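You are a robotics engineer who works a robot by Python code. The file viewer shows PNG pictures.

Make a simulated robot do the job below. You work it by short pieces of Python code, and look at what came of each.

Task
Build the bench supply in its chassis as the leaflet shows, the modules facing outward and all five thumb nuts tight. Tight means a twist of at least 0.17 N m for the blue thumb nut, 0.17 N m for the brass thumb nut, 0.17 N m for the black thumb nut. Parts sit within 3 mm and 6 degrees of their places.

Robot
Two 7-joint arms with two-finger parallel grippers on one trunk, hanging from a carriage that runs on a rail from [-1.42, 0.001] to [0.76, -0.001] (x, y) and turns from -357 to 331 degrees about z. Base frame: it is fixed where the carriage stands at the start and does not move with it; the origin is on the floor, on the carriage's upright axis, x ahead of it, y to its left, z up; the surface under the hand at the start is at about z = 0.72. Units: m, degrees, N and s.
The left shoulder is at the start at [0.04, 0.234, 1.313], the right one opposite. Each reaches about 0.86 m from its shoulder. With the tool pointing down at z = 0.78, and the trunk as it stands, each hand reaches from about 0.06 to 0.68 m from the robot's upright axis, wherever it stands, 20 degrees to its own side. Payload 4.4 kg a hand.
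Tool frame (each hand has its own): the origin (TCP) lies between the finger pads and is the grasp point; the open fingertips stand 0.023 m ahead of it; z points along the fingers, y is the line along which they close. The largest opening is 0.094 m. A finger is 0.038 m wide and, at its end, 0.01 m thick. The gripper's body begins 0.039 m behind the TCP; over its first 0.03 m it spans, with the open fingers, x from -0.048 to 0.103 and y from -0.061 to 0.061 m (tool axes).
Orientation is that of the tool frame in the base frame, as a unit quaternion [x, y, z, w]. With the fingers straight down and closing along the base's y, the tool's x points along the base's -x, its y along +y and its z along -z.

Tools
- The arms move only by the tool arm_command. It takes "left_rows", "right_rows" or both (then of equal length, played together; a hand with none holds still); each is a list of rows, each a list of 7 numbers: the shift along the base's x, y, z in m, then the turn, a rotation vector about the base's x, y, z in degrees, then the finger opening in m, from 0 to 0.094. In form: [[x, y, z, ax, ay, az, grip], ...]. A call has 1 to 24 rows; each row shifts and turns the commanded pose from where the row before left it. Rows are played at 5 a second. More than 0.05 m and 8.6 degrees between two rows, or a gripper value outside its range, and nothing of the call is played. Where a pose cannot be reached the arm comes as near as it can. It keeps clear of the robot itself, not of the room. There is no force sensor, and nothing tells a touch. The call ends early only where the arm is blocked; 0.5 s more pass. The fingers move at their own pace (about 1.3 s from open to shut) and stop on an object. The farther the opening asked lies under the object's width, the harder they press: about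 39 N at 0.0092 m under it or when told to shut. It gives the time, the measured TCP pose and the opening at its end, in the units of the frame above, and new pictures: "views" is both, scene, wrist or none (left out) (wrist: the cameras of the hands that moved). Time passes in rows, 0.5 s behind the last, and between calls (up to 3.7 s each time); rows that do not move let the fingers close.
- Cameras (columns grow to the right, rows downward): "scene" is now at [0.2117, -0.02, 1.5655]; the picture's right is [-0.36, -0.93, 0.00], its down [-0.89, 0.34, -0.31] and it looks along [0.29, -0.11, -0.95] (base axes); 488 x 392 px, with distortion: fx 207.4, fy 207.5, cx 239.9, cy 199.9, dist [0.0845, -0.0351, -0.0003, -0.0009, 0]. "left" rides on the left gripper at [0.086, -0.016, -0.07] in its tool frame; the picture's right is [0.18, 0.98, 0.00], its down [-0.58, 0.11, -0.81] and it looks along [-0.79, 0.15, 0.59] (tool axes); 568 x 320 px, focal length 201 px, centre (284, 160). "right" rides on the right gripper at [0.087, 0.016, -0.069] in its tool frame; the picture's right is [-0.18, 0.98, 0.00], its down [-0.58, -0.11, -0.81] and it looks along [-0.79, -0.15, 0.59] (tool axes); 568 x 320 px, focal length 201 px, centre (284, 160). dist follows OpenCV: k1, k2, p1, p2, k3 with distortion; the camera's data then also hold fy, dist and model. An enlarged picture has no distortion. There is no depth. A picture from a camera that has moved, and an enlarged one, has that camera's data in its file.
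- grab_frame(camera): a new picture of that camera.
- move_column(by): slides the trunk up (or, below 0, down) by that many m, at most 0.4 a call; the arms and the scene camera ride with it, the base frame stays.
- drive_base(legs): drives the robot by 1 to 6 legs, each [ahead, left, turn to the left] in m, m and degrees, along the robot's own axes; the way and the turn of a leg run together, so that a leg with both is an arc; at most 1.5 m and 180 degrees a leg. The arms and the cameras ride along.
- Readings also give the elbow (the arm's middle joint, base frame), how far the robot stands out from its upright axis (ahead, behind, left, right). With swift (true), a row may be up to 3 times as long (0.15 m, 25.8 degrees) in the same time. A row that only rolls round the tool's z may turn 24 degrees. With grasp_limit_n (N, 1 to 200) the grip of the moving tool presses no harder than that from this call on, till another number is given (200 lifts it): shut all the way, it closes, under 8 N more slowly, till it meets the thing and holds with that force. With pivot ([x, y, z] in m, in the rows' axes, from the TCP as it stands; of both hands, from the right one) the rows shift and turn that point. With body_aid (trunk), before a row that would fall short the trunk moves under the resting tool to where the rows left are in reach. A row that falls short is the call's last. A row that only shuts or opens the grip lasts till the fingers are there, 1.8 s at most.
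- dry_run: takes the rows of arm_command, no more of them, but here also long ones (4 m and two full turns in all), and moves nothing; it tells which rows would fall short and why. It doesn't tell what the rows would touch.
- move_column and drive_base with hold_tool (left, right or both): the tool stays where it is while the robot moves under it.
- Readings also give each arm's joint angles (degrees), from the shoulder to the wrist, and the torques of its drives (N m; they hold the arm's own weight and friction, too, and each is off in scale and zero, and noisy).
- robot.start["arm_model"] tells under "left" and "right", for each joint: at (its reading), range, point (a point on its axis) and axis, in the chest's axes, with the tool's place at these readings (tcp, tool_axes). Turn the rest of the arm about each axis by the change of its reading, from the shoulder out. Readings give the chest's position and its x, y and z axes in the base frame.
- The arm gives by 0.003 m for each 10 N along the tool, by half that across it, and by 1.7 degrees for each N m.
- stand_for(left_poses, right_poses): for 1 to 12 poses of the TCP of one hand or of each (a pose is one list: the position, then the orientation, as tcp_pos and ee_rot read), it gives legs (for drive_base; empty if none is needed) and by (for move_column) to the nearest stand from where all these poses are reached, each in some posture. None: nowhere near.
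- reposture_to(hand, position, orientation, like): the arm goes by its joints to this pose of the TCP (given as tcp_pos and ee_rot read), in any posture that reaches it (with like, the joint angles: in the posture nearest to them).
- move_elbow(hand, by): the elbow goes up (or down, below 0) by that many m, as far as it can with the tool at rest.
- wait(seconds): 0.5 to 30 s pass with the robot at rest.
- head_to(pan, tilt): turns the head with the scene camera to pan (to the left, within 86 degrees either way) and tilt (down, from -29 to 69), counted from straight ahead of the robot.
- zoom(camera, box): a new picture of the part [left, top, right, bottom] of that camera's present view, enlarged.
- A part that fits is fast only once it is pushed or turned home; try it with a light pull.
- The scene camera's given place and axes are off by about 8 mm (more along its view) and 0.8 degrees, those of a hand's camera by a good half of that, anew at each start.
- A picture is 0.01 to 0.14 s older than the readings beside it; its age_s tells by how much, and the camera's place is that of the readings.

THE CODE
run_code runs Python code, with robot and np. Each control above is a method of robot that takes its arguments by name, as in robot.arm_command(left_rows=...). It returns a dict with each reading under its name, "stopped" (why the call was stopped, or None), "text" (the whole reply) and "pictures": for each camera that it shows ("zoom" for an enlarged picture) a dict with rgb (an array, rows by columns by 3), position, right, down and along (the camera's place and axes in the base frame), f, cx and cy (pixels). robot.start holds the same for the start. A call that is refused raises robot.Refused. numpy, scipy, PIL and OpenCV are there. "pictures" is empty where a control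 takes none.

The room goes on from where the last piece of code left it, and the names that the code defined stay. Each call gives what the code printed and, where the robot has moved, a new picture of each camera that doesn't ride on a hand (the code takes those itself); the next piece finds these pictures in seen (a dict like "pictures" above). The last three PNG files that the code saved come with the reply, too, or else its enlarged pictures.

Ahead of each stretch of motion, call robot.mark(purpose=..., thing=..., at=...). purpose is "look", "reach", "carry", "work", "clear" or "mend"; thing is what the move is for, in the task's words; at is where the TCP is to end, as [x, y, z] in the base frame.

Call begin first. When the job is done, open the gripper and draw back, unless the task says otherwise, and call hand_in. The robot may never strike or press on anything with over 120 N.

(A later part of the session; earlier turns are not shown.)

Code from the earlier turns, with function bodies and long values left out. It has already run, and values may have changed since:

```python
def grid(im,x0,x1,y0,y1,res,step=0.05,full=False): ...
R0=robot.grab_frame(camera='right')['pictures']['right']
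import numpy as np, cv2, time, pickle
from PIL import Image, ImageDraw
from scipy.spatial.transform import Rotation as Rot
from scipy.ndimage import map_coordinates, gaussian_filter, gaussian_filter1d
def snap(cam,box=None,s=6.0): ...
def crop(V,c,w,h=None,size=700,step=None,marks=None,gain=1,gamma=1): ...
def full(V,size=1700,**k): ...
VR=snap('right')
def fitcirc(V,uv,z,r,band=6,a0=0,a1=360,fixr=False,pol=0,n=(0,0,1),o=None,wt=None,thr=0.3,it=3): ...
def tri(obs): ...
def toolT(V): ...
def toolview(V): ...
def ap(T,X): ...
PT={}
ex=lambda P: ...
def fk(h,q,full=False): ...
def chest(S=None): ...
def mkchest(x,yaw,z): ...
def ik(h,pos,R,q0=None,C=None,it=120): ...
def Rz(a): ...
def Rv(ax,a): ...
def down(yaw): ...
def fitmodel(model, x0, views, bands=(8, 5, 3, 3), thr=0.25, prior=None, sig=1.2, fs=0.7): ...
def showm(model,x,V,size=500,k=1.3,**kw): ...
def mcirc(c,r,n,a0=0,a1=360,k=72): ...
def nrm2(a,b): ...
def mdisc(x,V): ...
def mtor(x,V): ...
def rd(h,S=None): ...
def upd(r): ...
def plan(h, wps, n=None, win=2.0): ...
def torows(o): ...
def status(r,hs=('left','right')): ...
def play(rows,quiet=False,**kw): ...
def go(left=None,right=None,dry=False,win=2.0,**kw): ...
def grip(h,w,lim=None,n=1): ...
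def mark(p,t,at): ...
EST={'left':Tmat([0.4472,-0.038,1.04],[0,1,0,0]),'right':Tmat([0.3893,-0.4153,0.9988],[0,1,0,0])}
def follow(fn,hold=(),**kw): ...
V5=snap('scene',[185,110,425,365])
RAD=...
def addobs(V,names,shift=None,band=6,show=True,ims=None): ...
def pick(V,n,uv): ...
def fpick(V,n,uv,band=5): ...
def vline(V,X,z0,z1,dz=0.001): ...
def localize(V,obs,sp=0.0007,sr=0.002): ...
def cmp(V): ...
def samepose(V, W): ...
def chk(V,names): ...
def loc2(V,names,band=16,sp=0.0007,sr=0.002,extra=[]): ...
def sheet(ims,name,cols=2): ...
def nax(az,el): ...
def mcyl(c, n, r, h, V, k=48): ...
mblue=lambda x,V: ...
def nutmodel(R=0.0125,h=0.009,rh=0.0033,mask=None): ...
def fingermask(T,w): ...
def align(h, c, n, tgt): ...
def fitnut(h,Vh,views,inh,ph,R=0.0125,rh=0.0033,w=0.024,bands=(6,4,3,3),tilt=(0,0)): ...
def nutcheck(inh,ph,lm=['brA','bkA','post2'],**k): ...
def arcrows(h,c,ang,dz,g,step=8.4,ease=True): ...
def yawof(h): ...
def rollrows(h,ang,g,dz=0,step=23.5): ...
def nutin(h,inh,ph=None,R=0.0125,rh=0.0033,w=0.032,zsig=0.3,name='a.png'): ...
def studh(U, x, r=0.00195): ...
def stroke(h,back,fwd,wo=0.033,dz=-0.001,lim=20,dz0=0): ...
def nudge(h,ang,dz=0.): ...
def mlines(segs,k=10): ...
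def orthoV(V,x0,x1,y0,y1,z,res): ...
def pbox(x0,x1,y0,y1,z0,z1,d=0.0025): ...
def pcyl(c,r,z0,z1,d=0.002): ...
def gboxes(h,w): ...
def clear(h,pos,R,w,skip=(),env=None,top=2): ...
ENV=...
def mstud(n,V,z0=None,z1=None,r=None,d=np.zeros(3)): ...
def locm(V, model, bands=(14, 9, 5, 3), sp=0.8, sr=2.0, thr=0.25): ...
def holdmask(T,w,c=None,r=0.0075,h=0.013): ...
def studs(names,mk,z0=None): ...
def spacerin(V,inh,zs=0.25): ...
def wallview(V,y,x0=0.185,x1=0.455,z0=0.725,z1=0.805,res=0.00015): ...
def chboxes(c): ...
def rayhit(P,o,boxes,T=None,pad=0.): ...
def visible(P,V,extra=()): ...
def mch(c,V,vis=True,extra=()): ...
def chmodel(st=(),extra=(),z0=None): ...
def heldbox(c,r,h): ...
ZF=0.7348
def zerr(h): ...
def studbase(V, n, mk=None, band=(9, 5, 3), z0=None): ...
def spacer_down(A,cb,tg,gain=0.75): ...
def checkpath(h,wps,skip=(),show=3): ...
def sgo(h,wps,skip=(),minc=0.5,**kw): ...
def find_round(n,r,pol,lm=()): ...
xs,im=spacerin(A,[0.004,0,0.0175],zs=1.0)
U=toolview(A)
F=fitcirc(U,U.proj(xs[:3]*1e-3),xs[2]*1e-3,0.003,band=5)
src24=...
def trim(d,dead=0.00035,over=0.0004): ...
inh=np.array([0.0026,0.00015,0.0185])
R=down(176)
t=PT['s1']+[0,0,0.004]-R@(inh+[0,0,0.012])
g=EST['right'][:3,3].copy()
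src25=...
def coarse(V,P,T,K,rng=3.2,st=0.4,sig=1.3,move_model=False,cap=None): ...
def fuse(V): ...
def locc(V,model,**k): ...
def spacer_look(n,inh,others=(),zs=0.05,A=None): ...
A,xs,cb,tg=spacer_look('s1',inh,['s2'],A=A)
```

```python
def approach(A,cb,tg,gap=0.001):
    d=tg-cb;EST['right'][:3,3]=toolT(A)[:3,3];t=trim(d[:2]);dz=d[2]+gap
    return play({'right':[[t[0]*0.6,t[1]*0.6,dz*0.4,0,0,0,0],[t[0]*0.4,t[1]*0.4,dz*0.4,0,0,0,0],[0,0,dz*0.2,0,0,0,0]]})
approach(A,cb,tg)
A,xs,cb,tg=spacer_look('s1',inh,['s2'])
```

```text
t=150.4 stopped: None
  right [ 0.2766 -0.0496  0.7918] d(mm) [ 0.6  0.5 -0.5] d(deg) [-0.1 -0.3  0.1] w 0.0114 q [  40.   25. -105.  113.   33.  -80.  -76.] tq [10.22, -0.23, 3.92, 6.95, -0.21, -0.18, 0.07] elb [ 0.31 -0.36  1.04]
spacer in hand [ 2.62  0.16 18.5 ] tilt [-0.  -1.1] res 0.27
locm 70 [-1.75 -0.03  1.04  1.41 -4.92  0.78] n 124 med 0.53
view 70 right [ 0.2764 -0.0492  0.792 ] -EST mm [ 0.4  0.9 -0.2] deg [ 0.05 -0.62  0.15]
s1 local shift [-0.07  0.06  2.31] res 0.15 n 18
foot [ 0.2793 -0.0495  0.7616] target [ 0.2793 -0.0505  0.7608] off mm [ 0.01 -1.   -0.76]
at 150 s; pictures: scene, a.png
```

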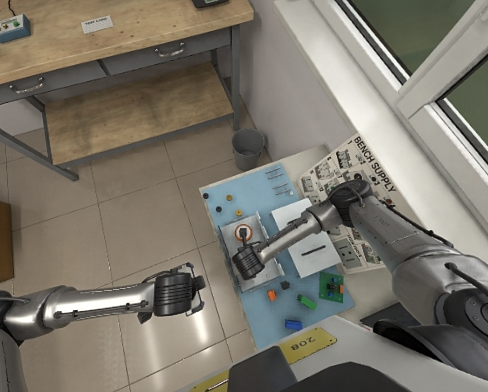

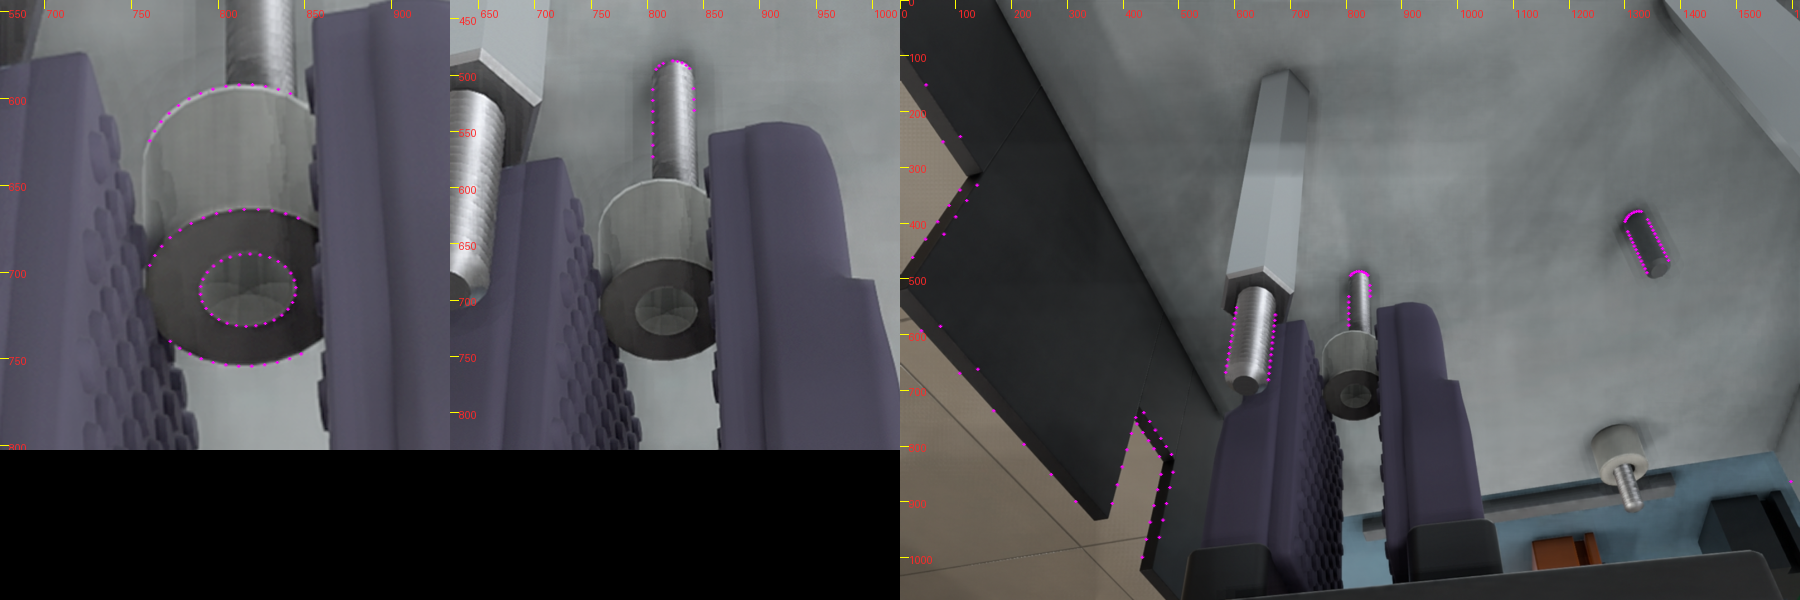

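```python
src26=r'''
def spacer_down(A,cb,tg):
    d=tg-cb;EST['right'][:3,3]=toolT(A)[:3,3];t=trim(d[:2]);p=EST['right'][:3,3]+[t[0],t[1],d[2]]
    mark('carry','spacer',p+[0,0,ZF-tg[2]])
    play({'right':[[t[0],t[1],0,0,0,0,0],[0,0,d[2]-0.0005,0,0,0,0],[0,0,-0.0012,0,0,0,0],[0,0,-0.0013,0,0,0,0]]})
    if zerr('right')>1.6:print('RESISTANCE');return False
    go(right=[(p+[0,0,ZF-tg[2]+0.0003],None,None,0.17)],win=1.0)
    return zerr('right')<2.2
'''
exec(src26)
ok=spacer_down(A,cb,tg);print(ok)
A=snap('right',[200,40,380,170]);xs,im=spacerin(A,xs[:3]*1e-3);sheet([im,full(A,900)],'a.png')
```

```text
t=151.5 stopped: None
  right [ 0.2795 -0.0512  0.7892] d(mm) [ 3.1 -1.4  0.9] d(deg) [-0.2 -0.3  0.1] w 0.0114 q [  40.   25. -105.  112.   32.  -80.  -76.] tq [10.99, 0.28, 4.17, 6.82, -0.23, -0.15, 0.1] elb [ 0.31 -0.36  1.03]
t=152.6 stopped: None
  right [ 0.2784 -0.0499  0.7662] d(mm) [ 2.  -0.1  0.6] d(deg) [-0.1 -0.3  0.1] w 0.0114 q [  38.   24. -106.  108.   31.  -77.  -77.] tq [9.82, -0.32, 3.71, 5.78, -0.2, -0.18, 0.1] elb [ 0.31 -0.36  1.03]
True
spacer in hand [-0.48 -0.36 21.97] tilt [-2.2 -0.3] res 0.54
at 153 s; pictures: scene, a.png
```

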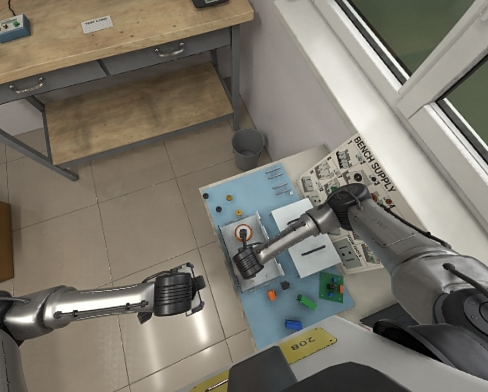

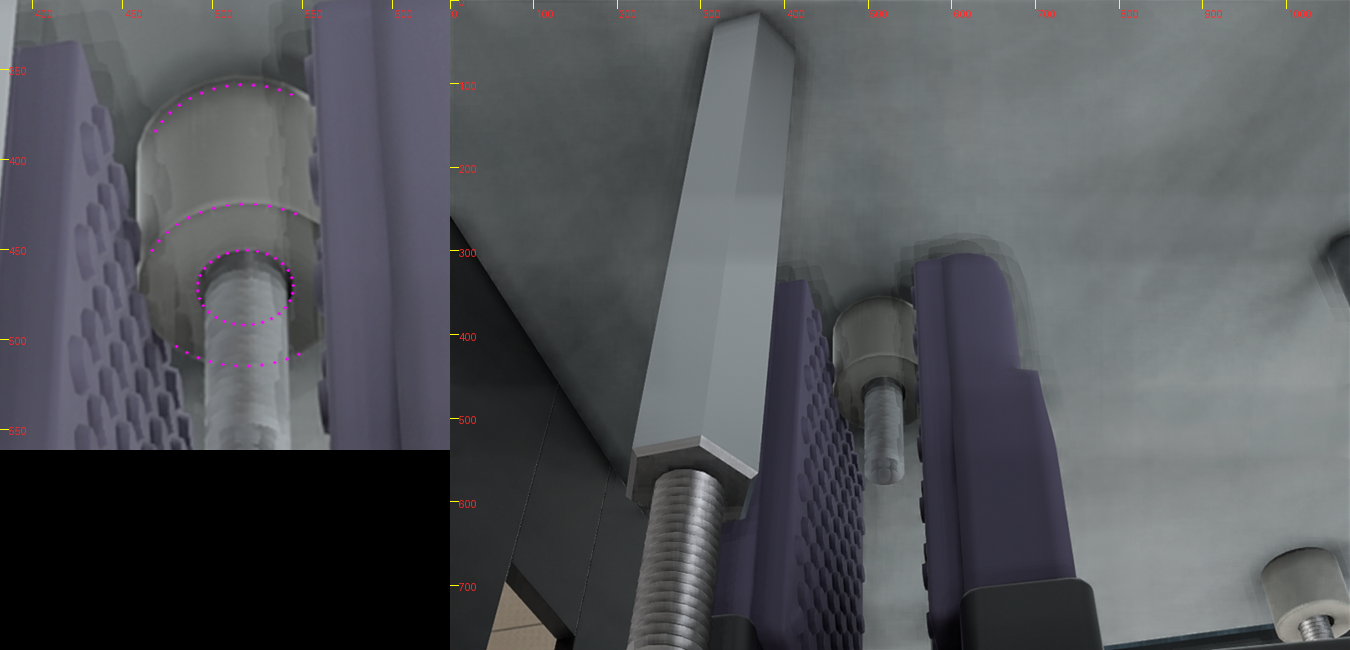

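```python
p=EST['right'][:3,3].copy()
mark('clear','spacer',p+[0,0,0.09])
r=grip('right',0.021)
g=PT['spA']+[-0.007,0,0.0172]
mark('reach','spacer',g)
r=sgo('right',[(p+[0,0,0.04],None,None,0.5),(p+[0,-0.003,0.105],None),([0.44,-0.27,0.872],down(180)),(g+[0,0,0.08],None),(g+[0,0,0.025],None,None,0.5)],skip=('s1',))
A,F,rel=find_round('spA',0.003,1);full(A,900,marks=[F['pts']]).save('a.png')
```

```text
t=153.4 stopped: None
  right [ 0.2784 -0.0499  0.7662] d(mm) [ 2.  -0.1  0.6] d(deg) [-0.1 -0.3 -0.4] w 0.0206 q [  38.   24. -106.  108.   31.  -77.  -77.] tq [10.14, 0.29, 3.59, 7.31, -0.09, -0.26, 0.06] elb [ 0.31 -0.36  1.03]
rows 17 clearance [(9.9, 'front', 'body', 0), (12.0, 'post1', 'body', 0), (13.6, 'mat', 'tip+1', 0)]
t=157.2 stopped: None
  right [ 0.4686 -0.3394  0.7849] d(mm) [ 1.  -0.9 -0.9] d(deg) [-0.1 -0.1 -0.3] w 0.0206 q [  52.   53.  -99.   92.   61.  -53. -129.] tq [14.04, 7.7, 5.75, 3.74, -0.17, -0.21, 0.11] elb [ 0.29 -0.51  1.16]
view 72 right [ 0.4698 -0.3407  0.7836] -EST mm [ 2.2 -2.2 -2.2] deg [ 0.12 -0.09 -0.31]
spA [ 0.476  -0.3392  0.7436] was [ 0.4746 -0.3385  0.7436] r 0.00282 score 0.42 rel [ 0.0062  0.0014 -0.04  ]
at 157 s; pictures: scene, a.png
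```

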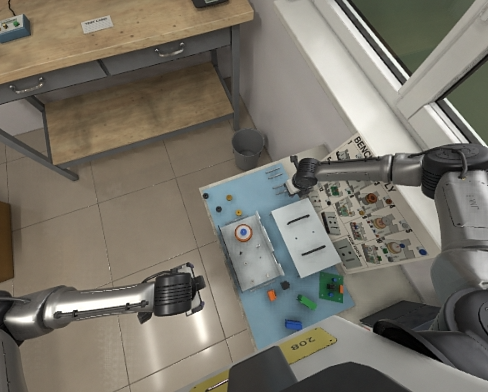

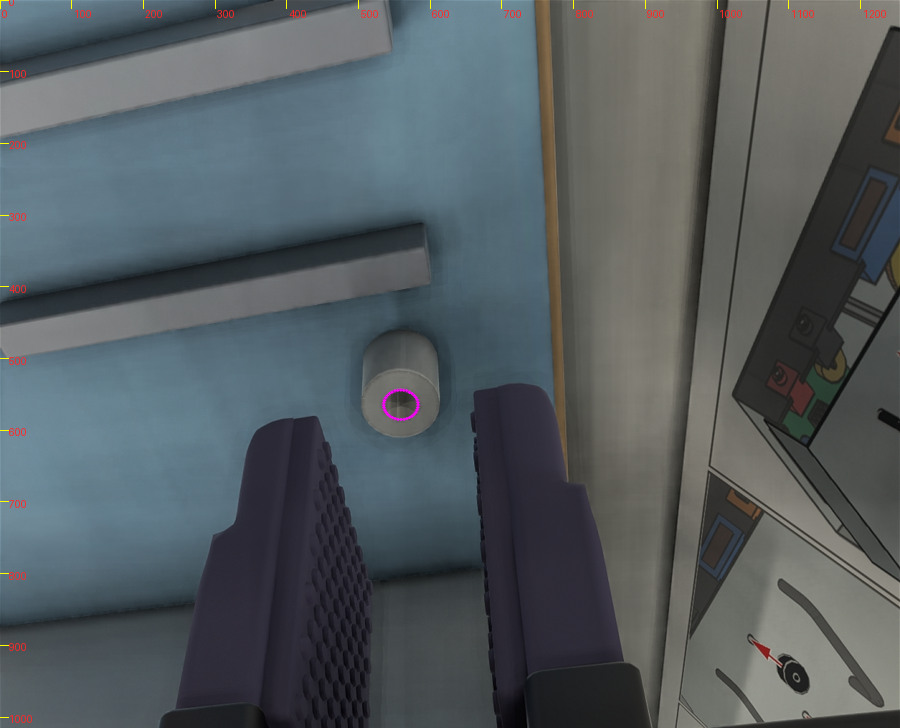

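```python
A.dp=np.array([-0.0012,0.001,0.0013,0,0,0]);loc2(A,[],extra=[('spA',F['uv'])]);cmp(A);EST['right'][:3,3]=toolT(A)[:3,3]
k=A.im.shape[1]/900;print('rail edge',A.onz(np.array([300,307])*k,0.7395))
g=PT['spA']+[-0.0075,0,0.0168]
r=go(right=[(g+[0,0,0.006],None,None,0.3),(g,None,None,0.12)])
r=grip('right',0.0,lim=12);ENV.pop('spA')
A=snap('right',[230,60,340,160]);xs,im=spacerin(A,[0.007,0,0.0175],zs=1.0);print(rd('right')[2,3]-0.7436,toolT(A)[2,3]+0.0013-0.7436)
inh=xs[:3]*1e-3;R=down(166)
t=PT['s2']+[0,0,0.004]-R@(inh+[0,0,0.012]);g=EST['right'][:3,3].copy()
mark('carry','spacer',[t[0],t[1],0.765])
r=sgo('right',[(g+[0,0,0.06],None,None,0.5),([0.45,-0.31,0.872],None),([0.29,-0.125,0.872],R),([t[0],t[1],0.845],None),(t+[0,0,0.008],None,None,0.45),(t,None,None,0.12)],skip=('mat',))
A,xs,cb,tg=spacer_look('s2',inh,[],zs=0.5)
```

```text
['spA'] loc 72 [ 0.36 -0.32 -0.3  -0.35 -0.56  0.17] res [ 0.  -0.1]
view 72 right [ 0.469  -0.34    0.7845] -EST mm [ 1.4 -1.5 -1.3] deg [ 0.1  -0.13 -0.3 ]
rail edge [ 0.4918 -0.326   0.7395]
t=158.6 stopped: None
  right [ 0.4673 -0.3366  0.7606] d(mm) [0.2 1.9 0.2] d(deg) [-0.1 -0.1 -0.3] w 0.0206 q [  50.   51. -100.   88.   60.  -51. -130.] tq [14.14, 6.66, 5.44, 3.38, -0.13, -0.18, 0.09] elb [ 0.29 -0.51  1.14]
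t=160.0 stopped: None
  right [ 0.4673 -0.3366  0.7605] d(mm) [0.2 1.9 0.1] d(deg) [-0.1 -0.1 -0.3] w 0.0121 q [  50.   51. -100.   88.   60.  -51. -130.] tq [14.03, 7.33, 5.11, 3.17, -0.1, -0.22, 0.03] elb [ 0.29 -0.51  1.14]
spacer in hand [ 7.27  0.07 16.69] tilt [0. 0.] res 0.2
0.016899999999999915 0.01784257816943058
rows 18 clearance [(2.9, 'rails2', 'tip+1', 0), (9.8, 's2', 'tip+1', 17), (10.4, 'lid', 'box', 0)]
t=163.9 stopped: None
  right [ 0.2709 -0.1096  0.7861] d(mm) [-1.  -0.8  0.1] d(deg) [-0.  -0.2  0.1] w 0.0121 q [  38.   34. -104.  116.   30.  -77.  -70.] tq [9.14, 2.03, 3.19, 7.27, -0.22, -0.21, 0.16] elb [ 0.29 -0.42  1.05]
spacer in hand [ 7.11  0.07 16.9 ] tilt [0.3 0. ] res 0.14
locm 74 [-1.37  0.67  0.98  1.07 -2.89  2.25] n 92 med 0.26
view 74 right [ 0.2711 -0.1087  0.7861] -EST mm [-0.9  0.2  0.1] deg [ 0.02 -0.29  0.15]
s2 local shift [ 0.06 -0.08  2.04] res 0.12 n 24
foot [ 0.2781 -0.1104  0.7572] target [ 0.279  -0.1107  0.7533] off mm [ 0.93 -0.29 -3.92]
at 164 s; pictures: scene, a.png
```

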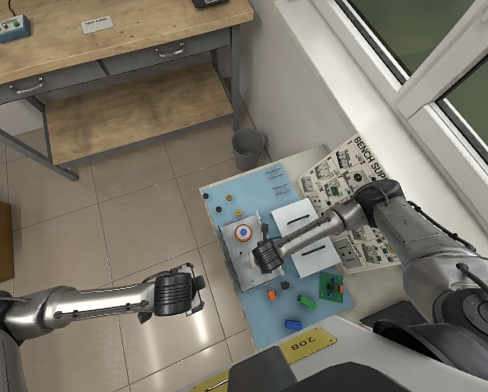

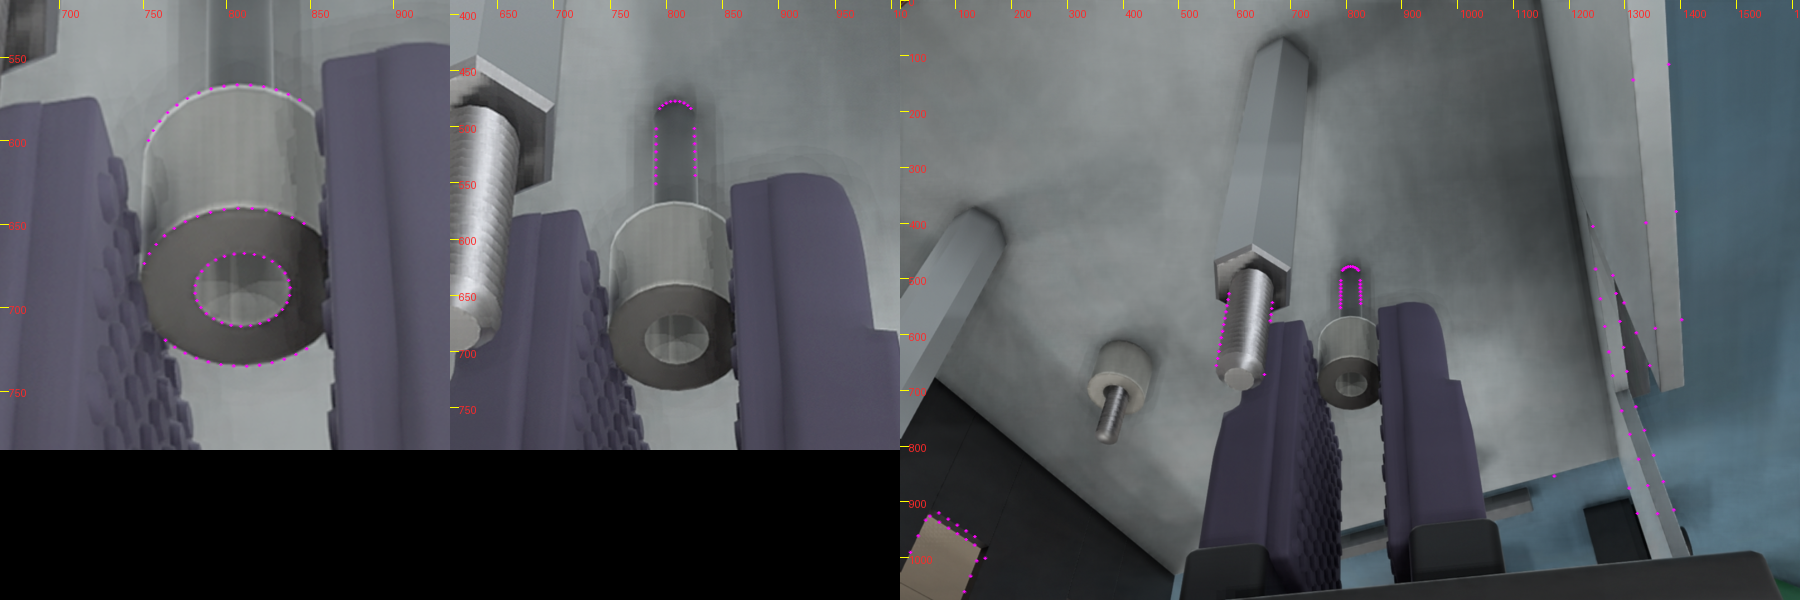

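```python
inh=xs[:3]*1e-3
approach(A,cb,tg+[0,-0.0004,0])
A,xs,cb,tg=spacer_look('s2',inh,[])
if np.linalg.norm((tg-cb)[:2])<0.0013:
    ok=spacer_down(A,cb,tg);print(ok)
    A=snap('right',[200,40,380,170]);sheet([full(A,900)],'b.png')
```

```text
t=164.9 stopped: None
  right [ 0.273  -0.1086  0.7845] d(mm) [1.4 0.4 1.3] d(deg) [-0.  -0.2  0.1] w 0.012 q [  38.   34. -104.  116.   30.  -76.  -70.] tq [9.06, 2.97, 3.1, 7.21, -0.18, -0.2, 0.12] elb [ 0.29 -0.42  1.05]
spacer in hand [ 7.11  0.06 16.9 ] tilt [0.4 0.1] res 0.15
locm 75 [-2.32 -0.53  0.42  2.05 -4.33  2.89] n 88 med 0.34
view 75 right [ 0.2723 -0.1088  0.7836] -EST mm [0.7 0.2 0.4] deg [-0.   -0.25  0.14]
s2 local shift [ 0.05 -0.11  2.03] res 0.18 n 19
foot [ 0.2793 -0.1105  0.7547] target [ 0.279  -0.1107  0.7533] off mm [-0.27 -0.19 -1.4 ]
t=165.9 stopped: None
  right [ 0.2725 -0.1079  0.7801] d(mm) [0.2 0.9 0.9] d(deg) [-0.  -0.2  0.1] w 0.012 q [  37.   34. -104.  115.   29.  -76.  -70.] tq [8.95, 1.86, 3.67, 7.13, -0.18, -0.21, 0.1] elb [ 0.29 -0.42  1.05]
t=166.9 stopped: None
  right [ 0.2738 -0.1087  0.7635] d(mm) [ 1.5  0.1 -0.5] d(deg) [-0.  -0.2  0.1] w 0.012 q [  36.   33. -105.  112.   29.  -74.  -71.] tq [9.11, 2.09, 3.05, 7.2, -0.2, -0.16, 0.07] elb [ 0.28 -0.41  1.04]
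True
at 167 s; pictures: scene, a.png, b.png
```

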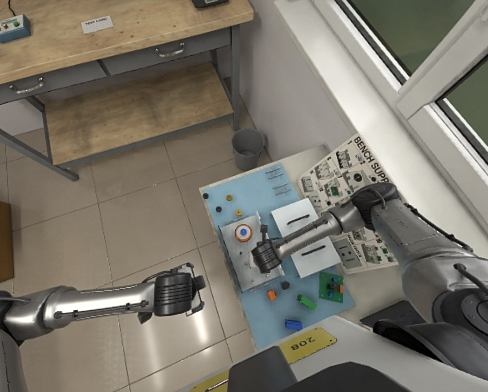

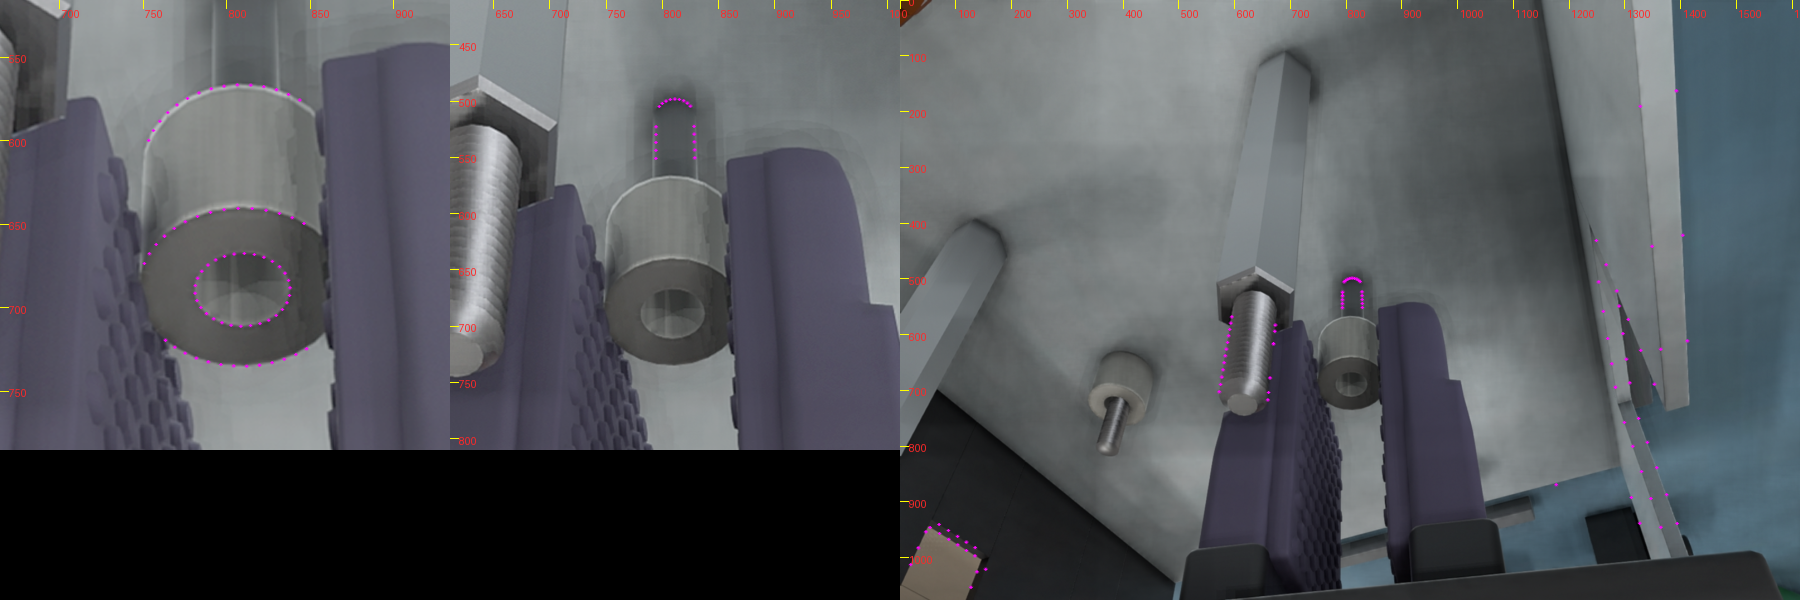

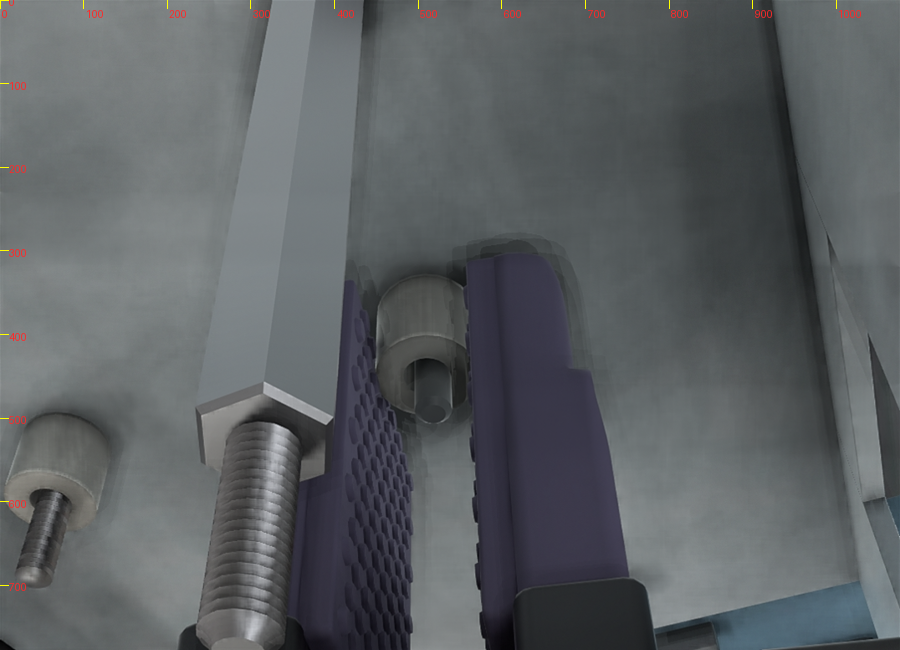

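```python
S2=snap('scene',[190,150,370,345])
F=[fitcirc(S2,S2.proj(PT[n]),PT[n][2],RAD[n][0],band=4,pol=RAD[n][1]) for n in('bkA','bkB','brB')];print([np.round(f['uv']-S2.proj(PT[n]),1) for f,n in zip(F,('bkA','bkB','brB'))])
full(S2,1100).save('a.png')
b=(0.025,0.16,-0.385,-0.245)
sheet([grid(orthoV(V,*b,0.7336,0.00016),*b,0.00016,0.01) for V in(V5,S2)],'b.png')
```

```text
[array([-0. ,  0.2]), array([-0. ,  0.1]), array([0.1, 0.2])]
at 167 s; pictures: a.png, b.png
```

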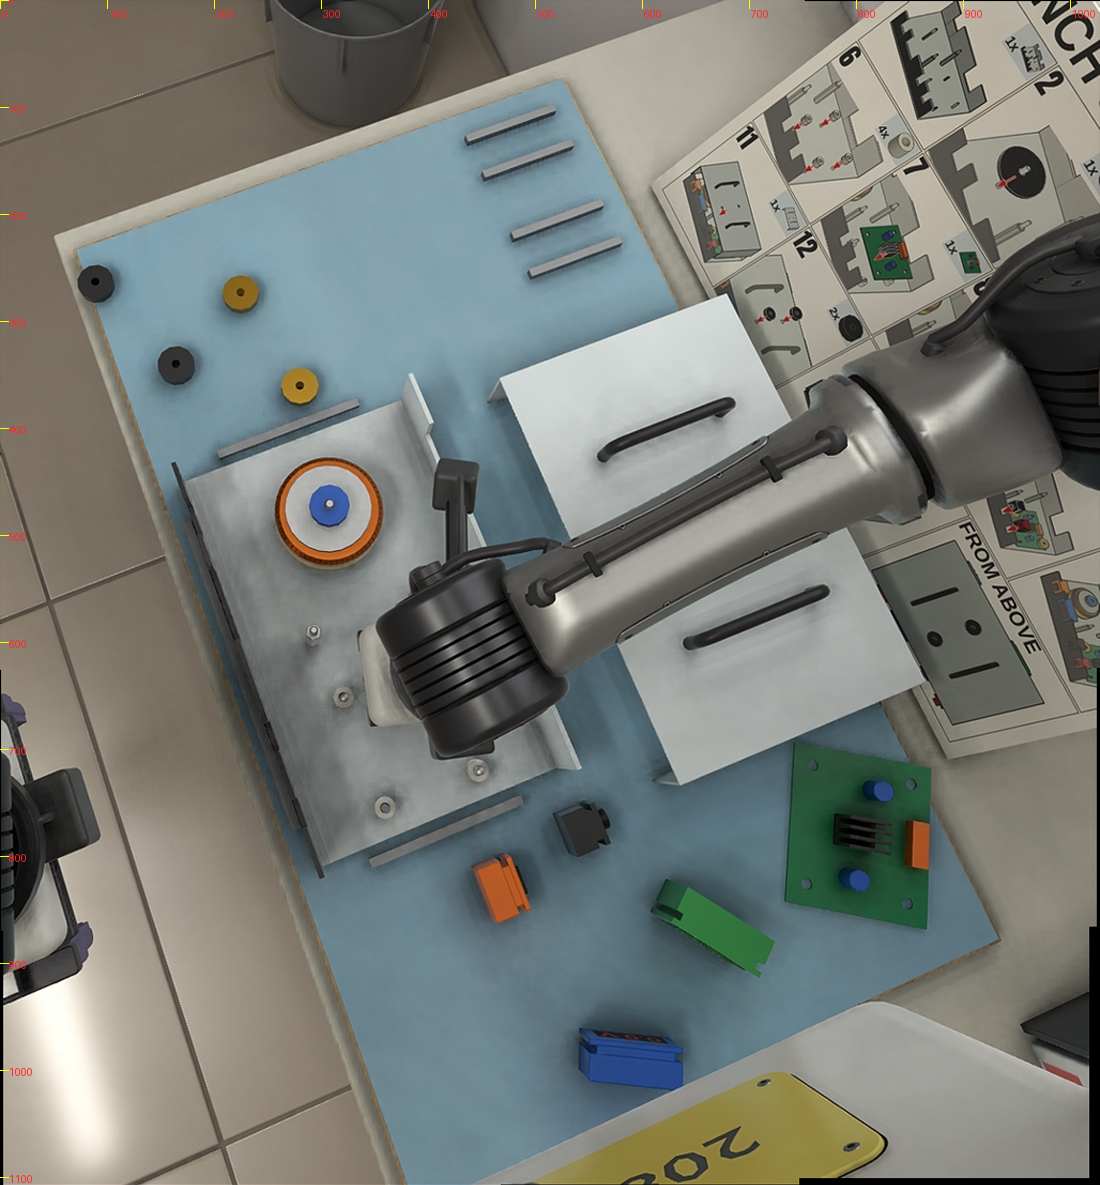

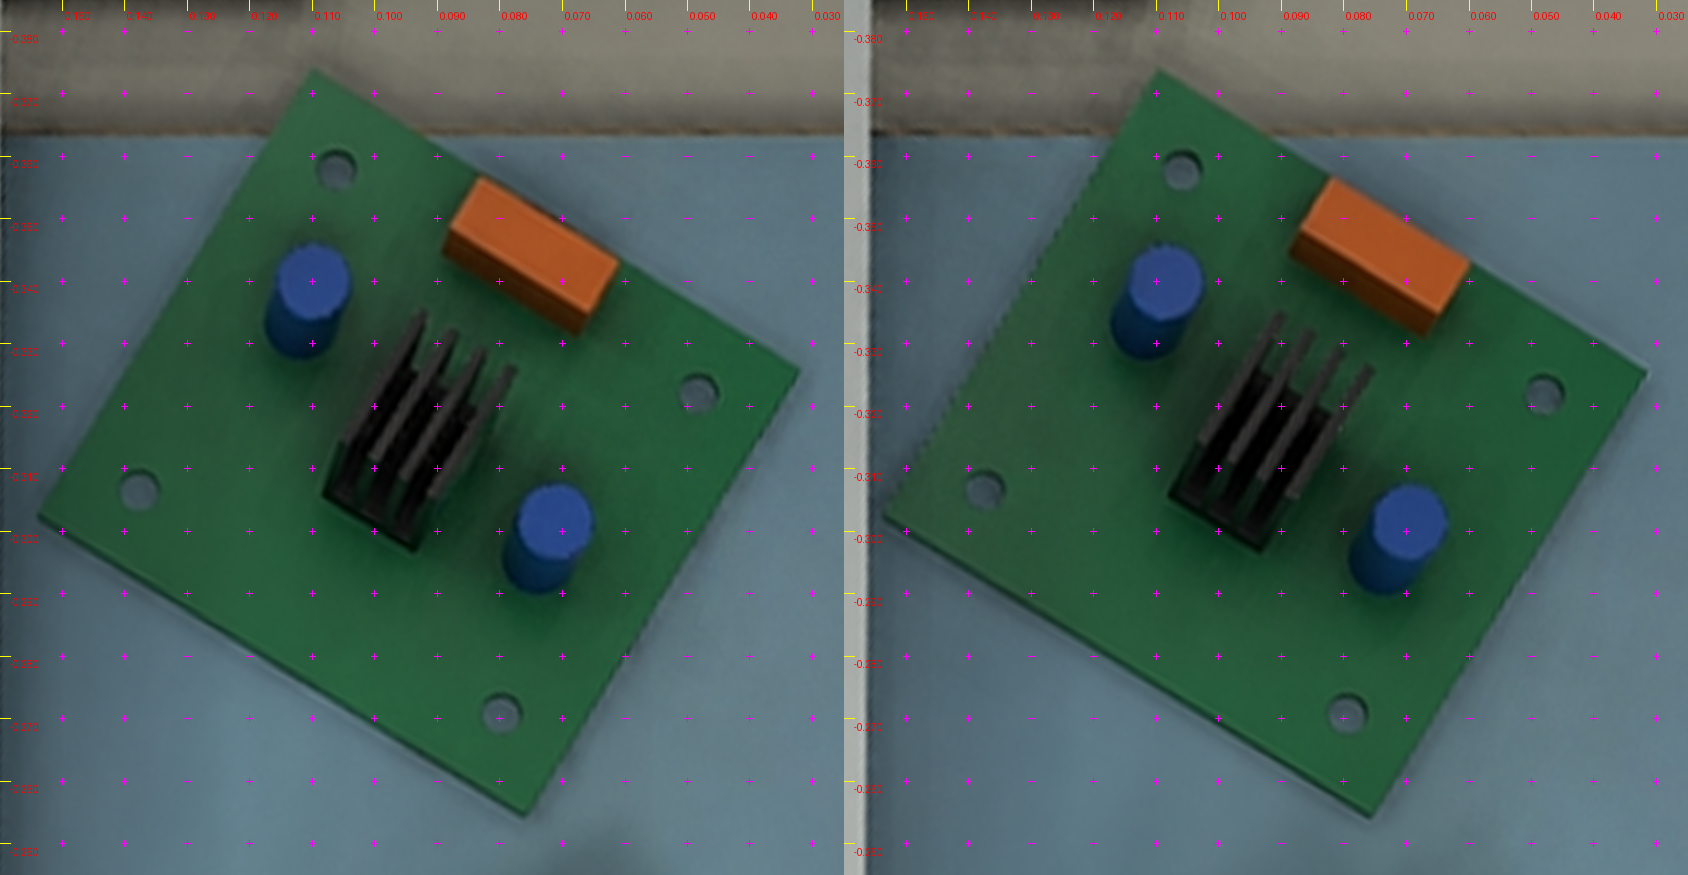

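```python
src27=r'''
def mboard(x,V,occ=None,outline=True):
    c=x[:3]*1e-3;R=Rot.from_rotvec([x[3]*1e-3,x[4]*1e-3,0]).as_matrix()@Rz(np.degrees(x[5]*1e-3));P=[];T=[]
    for sx in(1,-1):
        for sy in(1,-1):
            p,t=mcirc(np.array([sx*BD[0],sy*BD[1],0]),BD[2],[0,0,1],k=24);P.append(p);T.append(t)
    a,b=BD[3],BD[4];p,t=mlines([([a,b,0],[-a,b,0]),([-a,b,0],[-a,-b,0]),([-a,-b,0],[a,-b,0]),([a,-b,0],[a,b,0])],12);P=np.vstack(P+[p]);T=np.vstack(T+[t])
    Tb=np.eye(4);Tb[:3,:3]=R;Tb[:3,3]=c;Pw=ap(Tb,P);o=ap(np.linalg.inv(Tb),V.pose()[0])
    K=~rayhit(P,o,BPARTS,pad=0.001);K[96:]&=np.cross(T[96:],[0,0,1])@o*np.sign((np.cross(T[96:],[0,0,1])*P[96:]).sum(1))<0.04
    return Pw,T@R.T,K
def fitboard(x0,views,prior=None,bands=(8,5,3,3),vis=True):
    KK={V.id:mboard(np.array(x0,float),V)[2]&(visible(mboard(np.array(x0,float),V)[0],V) if vis else True) for V in views};m=lambda x,V:(*mboard(x,V)[:2],KK[V.id])
    x,res,D=fitmodel(m,x0,views,bands=bands,prior=prior,thr=0.2);print('board',np.round(x[:3],2),'deg',np.round(np.degrees(x[3:]*1e-3),2),'res',round(res,2),[int(d[3].sum()) for d in D]);return x,m
'''
exec(src27)
BD=[0.034,0.030,0.00325,0.046,0.042];BPARTS=[(-0.009,0.009,-0.012,0.012,0.0005,0.027),(0.02,0.032,-0.012,0,0.0005,0.02),(-0.032,-0.02,0,0.012,0.0005,0.02),(-0.013,0.013,-0.038,-0.028,0.0005,0.011)]
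xb,m=fitboard([92.8,-314.3,733.6,0,0,-555],[V5,S2],prior=lambda x:[(x[2]-733.6)*10,x[3],x[4]],bands=(3,3),vis=False)
yb=np.degrees(xb[5]*1e-3);g=np.array([xb[0]*1e-3,xb[1]*1e-3,0.7336+0.0135+0.0235])
p=EST['right'][:3,3].copy()
W=[(p+[0,0,0.04],None,None,0.5),(p+[-0.003,-0.003,0.105],None,0.033),([0.12,-0.28,0.872],down(180+yb)),(g+[0,0,0.075],None),(g+[0,0,0.035],None,None,0.5)]
r=go(right=W,dry=True);print(np.round(ik('right',g,down(180+yb))[0]),np.round(fk('right',ik('right',g,down(180+yb))[0],True)[2][3]+chest()[:3,3],3))
```

```text
board [  92.71 -314.32  733.61] deg [ -0.    -0.   -31.68] res 0.73 [116, 128]
15 rows; every row is in reach
[  17.   66. -111.  124.   -3.  -57.  -49.] [ 0.138 -0.565  1.138]
at 167 s; pictures: scene
```

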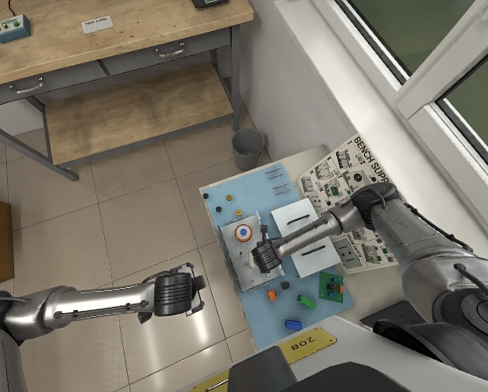

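```python
def yz(V,uv):
    p,d=V.ray(np.array(uv,float));return p[1:],d[1:]
def meet(a,b):
    t=np.linalg.solve(np.stack([a[1],-b[1]],1),b[0]-a[0]);return a[0]+t[0]*a[1]
S3=snap('scene',[290,0,488,260],s=3)
full(S3,900).save('a.png');print(S3.im.shape)
Rr=robot.start['pictures'].keys();print(Rr)
Image.fromarray(R0['rgb']).resize((1136,640)).save('b.png')
```

```text
(1497, 1167, 3)
dict_keys(['scene', 'right', 'left'])
at 167 s; pictures: a.png, b.png
```

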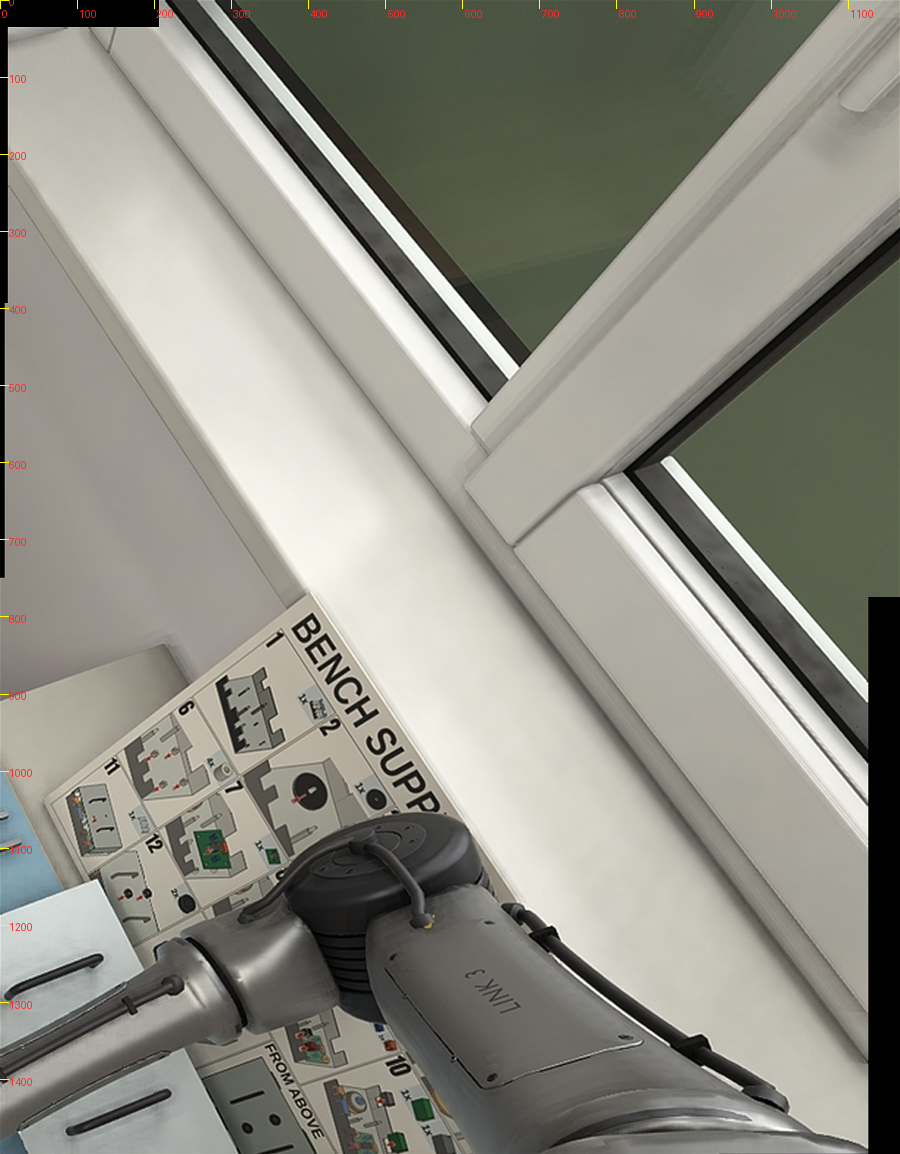

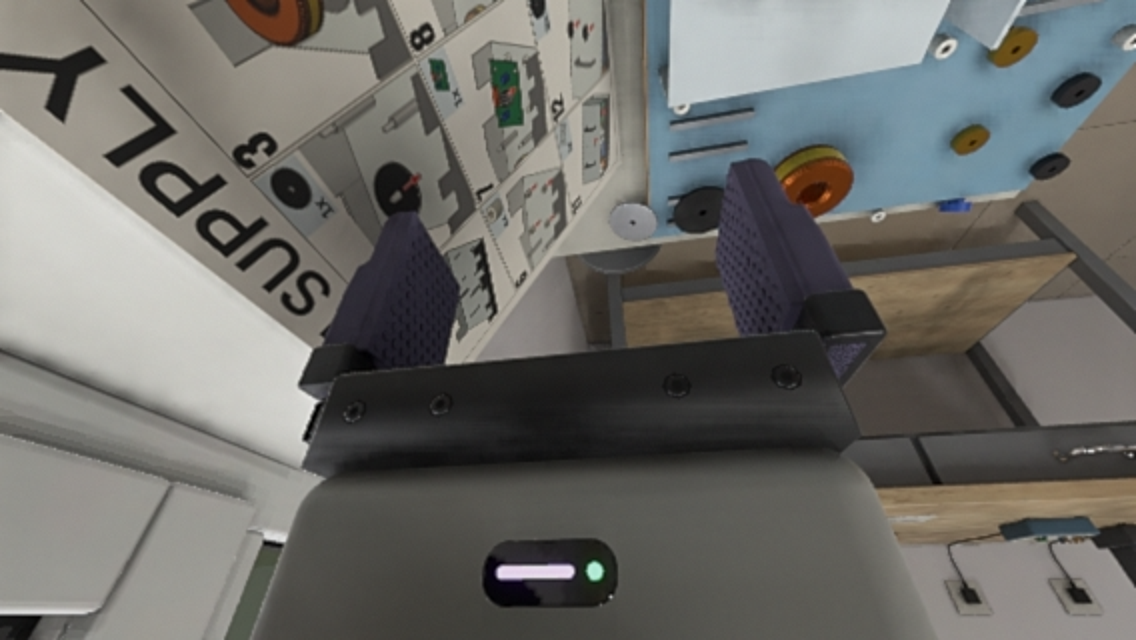

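```python
k=S3.im.shape[1]/900;r2=lambda u,v:(np.array([u,v])/2-[284,160])*1200/200.8+VR.c
print('sill back',meet(yz(S3,np.array([460,503])*k),yz(VR,r2(150,407))))
print('sill front',meet(yz(S3,np.array([200,435])*k),yz(VR,r2(150,215))))
print('sash corner',tri([(S3,np.array([515,546])*k),(VR,r2(170,483))]))
```

```text
sill back [-0.7086  0.9718]
sill front [-0.5378  0.9831]
sash corner (array([ 0.4951, -0.67  ,  1.0185]), [array([-0.5, -0. ]), array([-1.8,  0.4])])
at 167 s; pictures: none, as the robot has not moved
```

```python
mark('clear','spacer',p+[0,0,0.1])
r=grip('right',0.021)
r=follow(robot.move_column,by=0.10)
mark('reach','circuit board',g)
ENV['pcb']=None;ENV.pop('pcb')
W=[([0.13,-0.26,0.855],down(180+yb),0.033),(g+[0,0,0.06],None),(g+[0,0,0.035],None,None,0.5)]
r=sgo('right',W);print(r['stands out'])
A=snap('right',[150,0,440,190]);cmp(A);fuse(A)
x,m=fitboard(xb,[A],prior=lambda x:[(x[2]-733.6)*10,x[3],x[4]],bands=(20,12,6,3));full(A,1500,marks=[A.proj(m(x,A)[0][m(x,A)[2]])]).save('a.png')
```

```text
t=167.7 stopped: None
  right [ 0.2738 -0.1087  0.7635] d(mm) [ 1.5  0.1 -0.5] d(deg) [-0.  -0.2  0.1] w 0.021 q [  36.   33. -105.  112.   29.  -74.  -71.] tq [9.31, 2.34, 3.2, 7.19, -0.13, -0.27, 0.05] elb [ 0.28 -0.41  1.04]
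t=169.5 stopped: None
  left [0.275  0.1247 1.0295] d(mm) [ 0.5 -1.6 -2.3] d(deg) [-0.  0. -0.] w 0.094 q [  54.   38. -106.  139.   43.  -88.   16.] tq [10.28, 1.02, 3.94, 6.33, 0.17, -0.37, -0.19] elb [0.34 0.44 1.22]
  right [ 0.274  -0.1077  0.8638] d(mm) [ 2.3  0.4 -1. ] d(deg) [-0.  -0.2  0.1] w 0.021 q [  36.   33. -105.  112.   29.  -74.  -71.] tq [9.87, 2.57, 3.75, 7.2, -0.11, -0.34, 0.14] elb [ 0.29 -0.41  1.14]
  base [0.0562, 0.0014, -0.2] [0.0549, 0.0004, 1.413]
rows 11 clearance [(33.8, 'lid', 'tip+1', 3), (38.5, 'back', 'tip-1', 3), (40.3, 'post2', 'tip-1', 0)]
t=172.0 stopped: None
  right [ 0.0942 -0.313   0.8052] d(mm) [ 1.5  1.3 -0.4] d(deg) [-0.1 -0.2  0.1] w 0.0332 q [  14.   59. -108.  111.   -3.  -51.  -48.] tq [0.53, 11.16, -1.52, 6.4, -0.19, -0.28, 0.19] elb [ 0.14 -0.54  1.2 ]
[0.367, 0.094, 0.517, 0.618]
view 79 right [ 0.095  -0.3131  0.8055] -EST mm [ 2.3  1.2 -0.1] deg [ 0.01 -0.14 -0.01]
board [  93.01 -313.07  733.13] deg [  0.15   0.01 -31.77] res 0.52 [85]
at 172 s; pictures: scene, a.png
```

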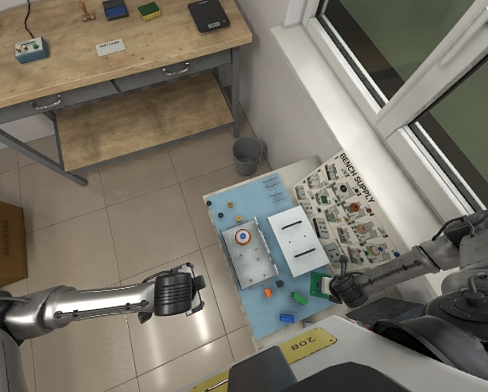

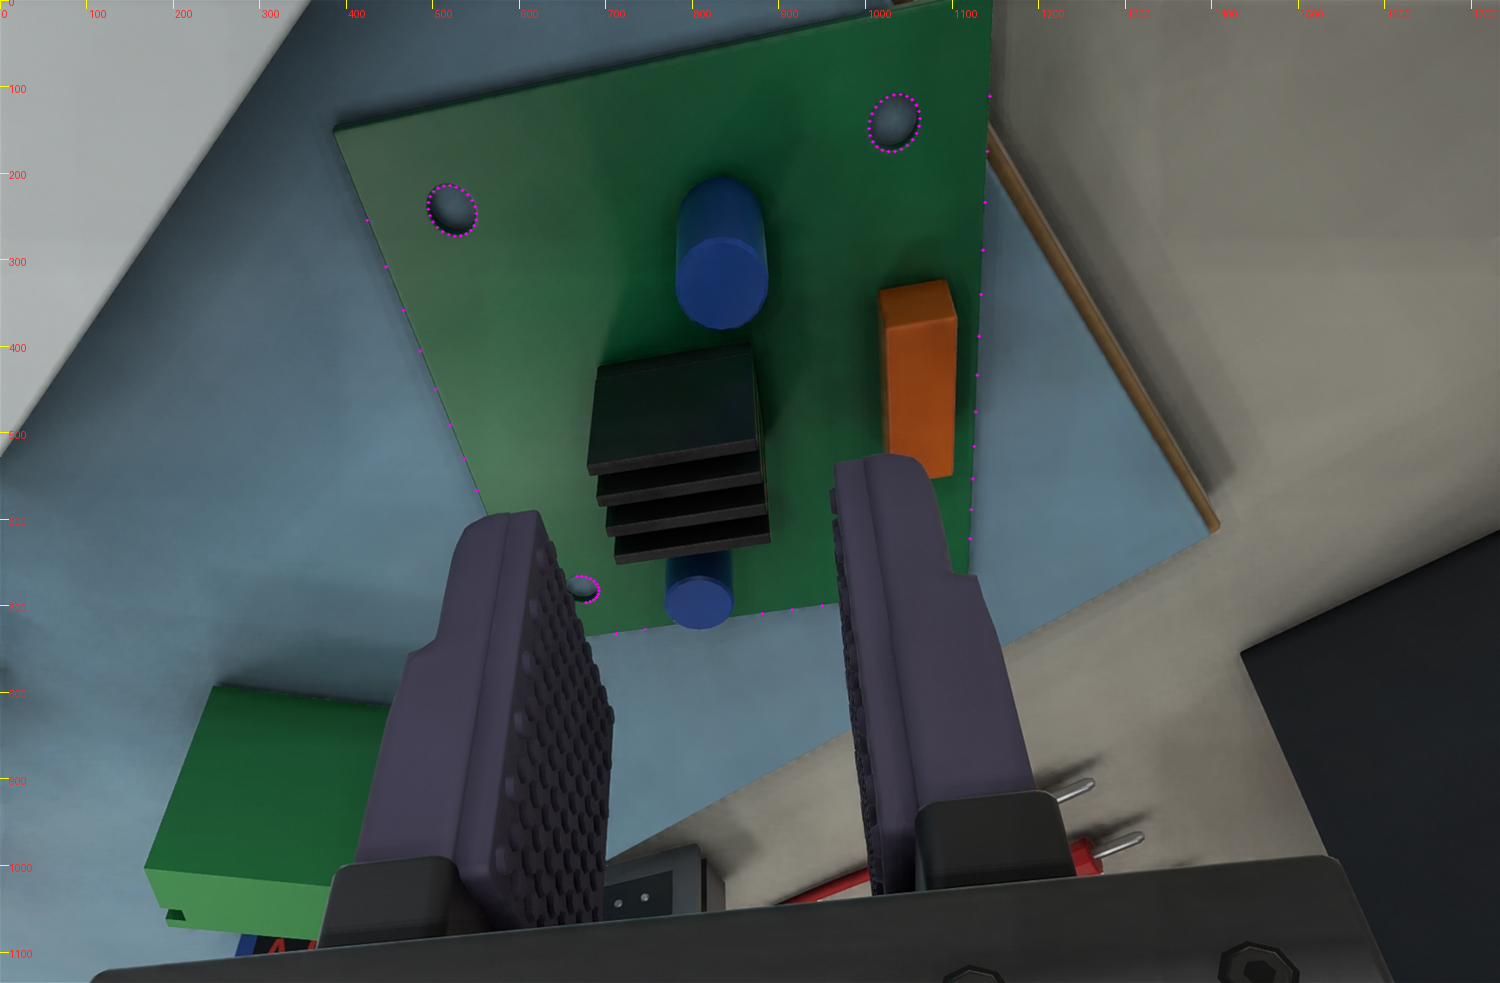

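```python
k=A.im.shape[1]/1500;zb=x[2]*1e-3;Tb=np.eye(4);Tb[:3,:3]=Rz(np.degrees(x[5]*1e-3));Tb[:3,3]=x[:3]*1e-3;Ti=np.linalg.inv(Tb)
def height(V,base,top,z):
    B=V.onz(np.array(base),z);p,d=V.ray(np.array(top));t=((B-p)[:2]@d[:2])/(d[:2]@d[:2]);return B,p[2]+t*d[2]-z
for nm,b_,t_ in[('conn',(879,291),(886,328)),('conn',(946,280),(957,317)),('sink',(597,367),(587,466)),('sink',(751,343),(757,439))]:
    B_,h=height(A,np.array(b_)*k,np.array(t_)*k,zb);print(nm,np.round(ap(Ti,B_)*1e3,1),round(h*1e3,1))
for uv in[(722,284),(699,602)]:
    for h in(0.017,0.018,0.019):F=fitcirc(A,np.array(uv)*k,zb+h,0.006,band=6);print('cap',h,np.round(ap(Ti,F['c'])*1e3,1),round(F['r']*1e3,2))
print('conn far',ap(Ti,A.onz(np.array([953,475])*k,zb+0.01)))
sheet([crop(A,np.array([915,310])*k,160,size=600,gamma=0.7),crop(A,np.array([450,180])*k,300,size=600,gamma=0.7)],'a.png');xb2=x;print(toolT(A)[:3,3],ap(np.linalg.inv(toolT(A)),x[:3]*1e-3))
```

```text
conn [ 12.7 -27.4   0. ] 10.2
conn [ 12.5 -37.    0. ] 10.4
sink [ 8.5 16.   0. ] 25.5
sink [ 8.1 -8.   0. ] 24.9
cap 0.017 [25.8 -5.9 17. ] 5.97
cap 0.018 [26.3 -6.  18. ] 5.93
cap 0.019 [26.8 -6.  19. ] 5.89
cap 0.017 [-26.6   6.1  17. ] 5.98
cap 0.018 [-25.7   6.   18. ] 5.93
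cap 0.019 [-24.8   5.8  19. ] 5.89
conn far [-0.0135 -0.0371  0.01  ]
[ 0.094  -0.3135  0.8054] [-0.0011  0.0002  0.0723]
at 172 s; pictures: a.png
```

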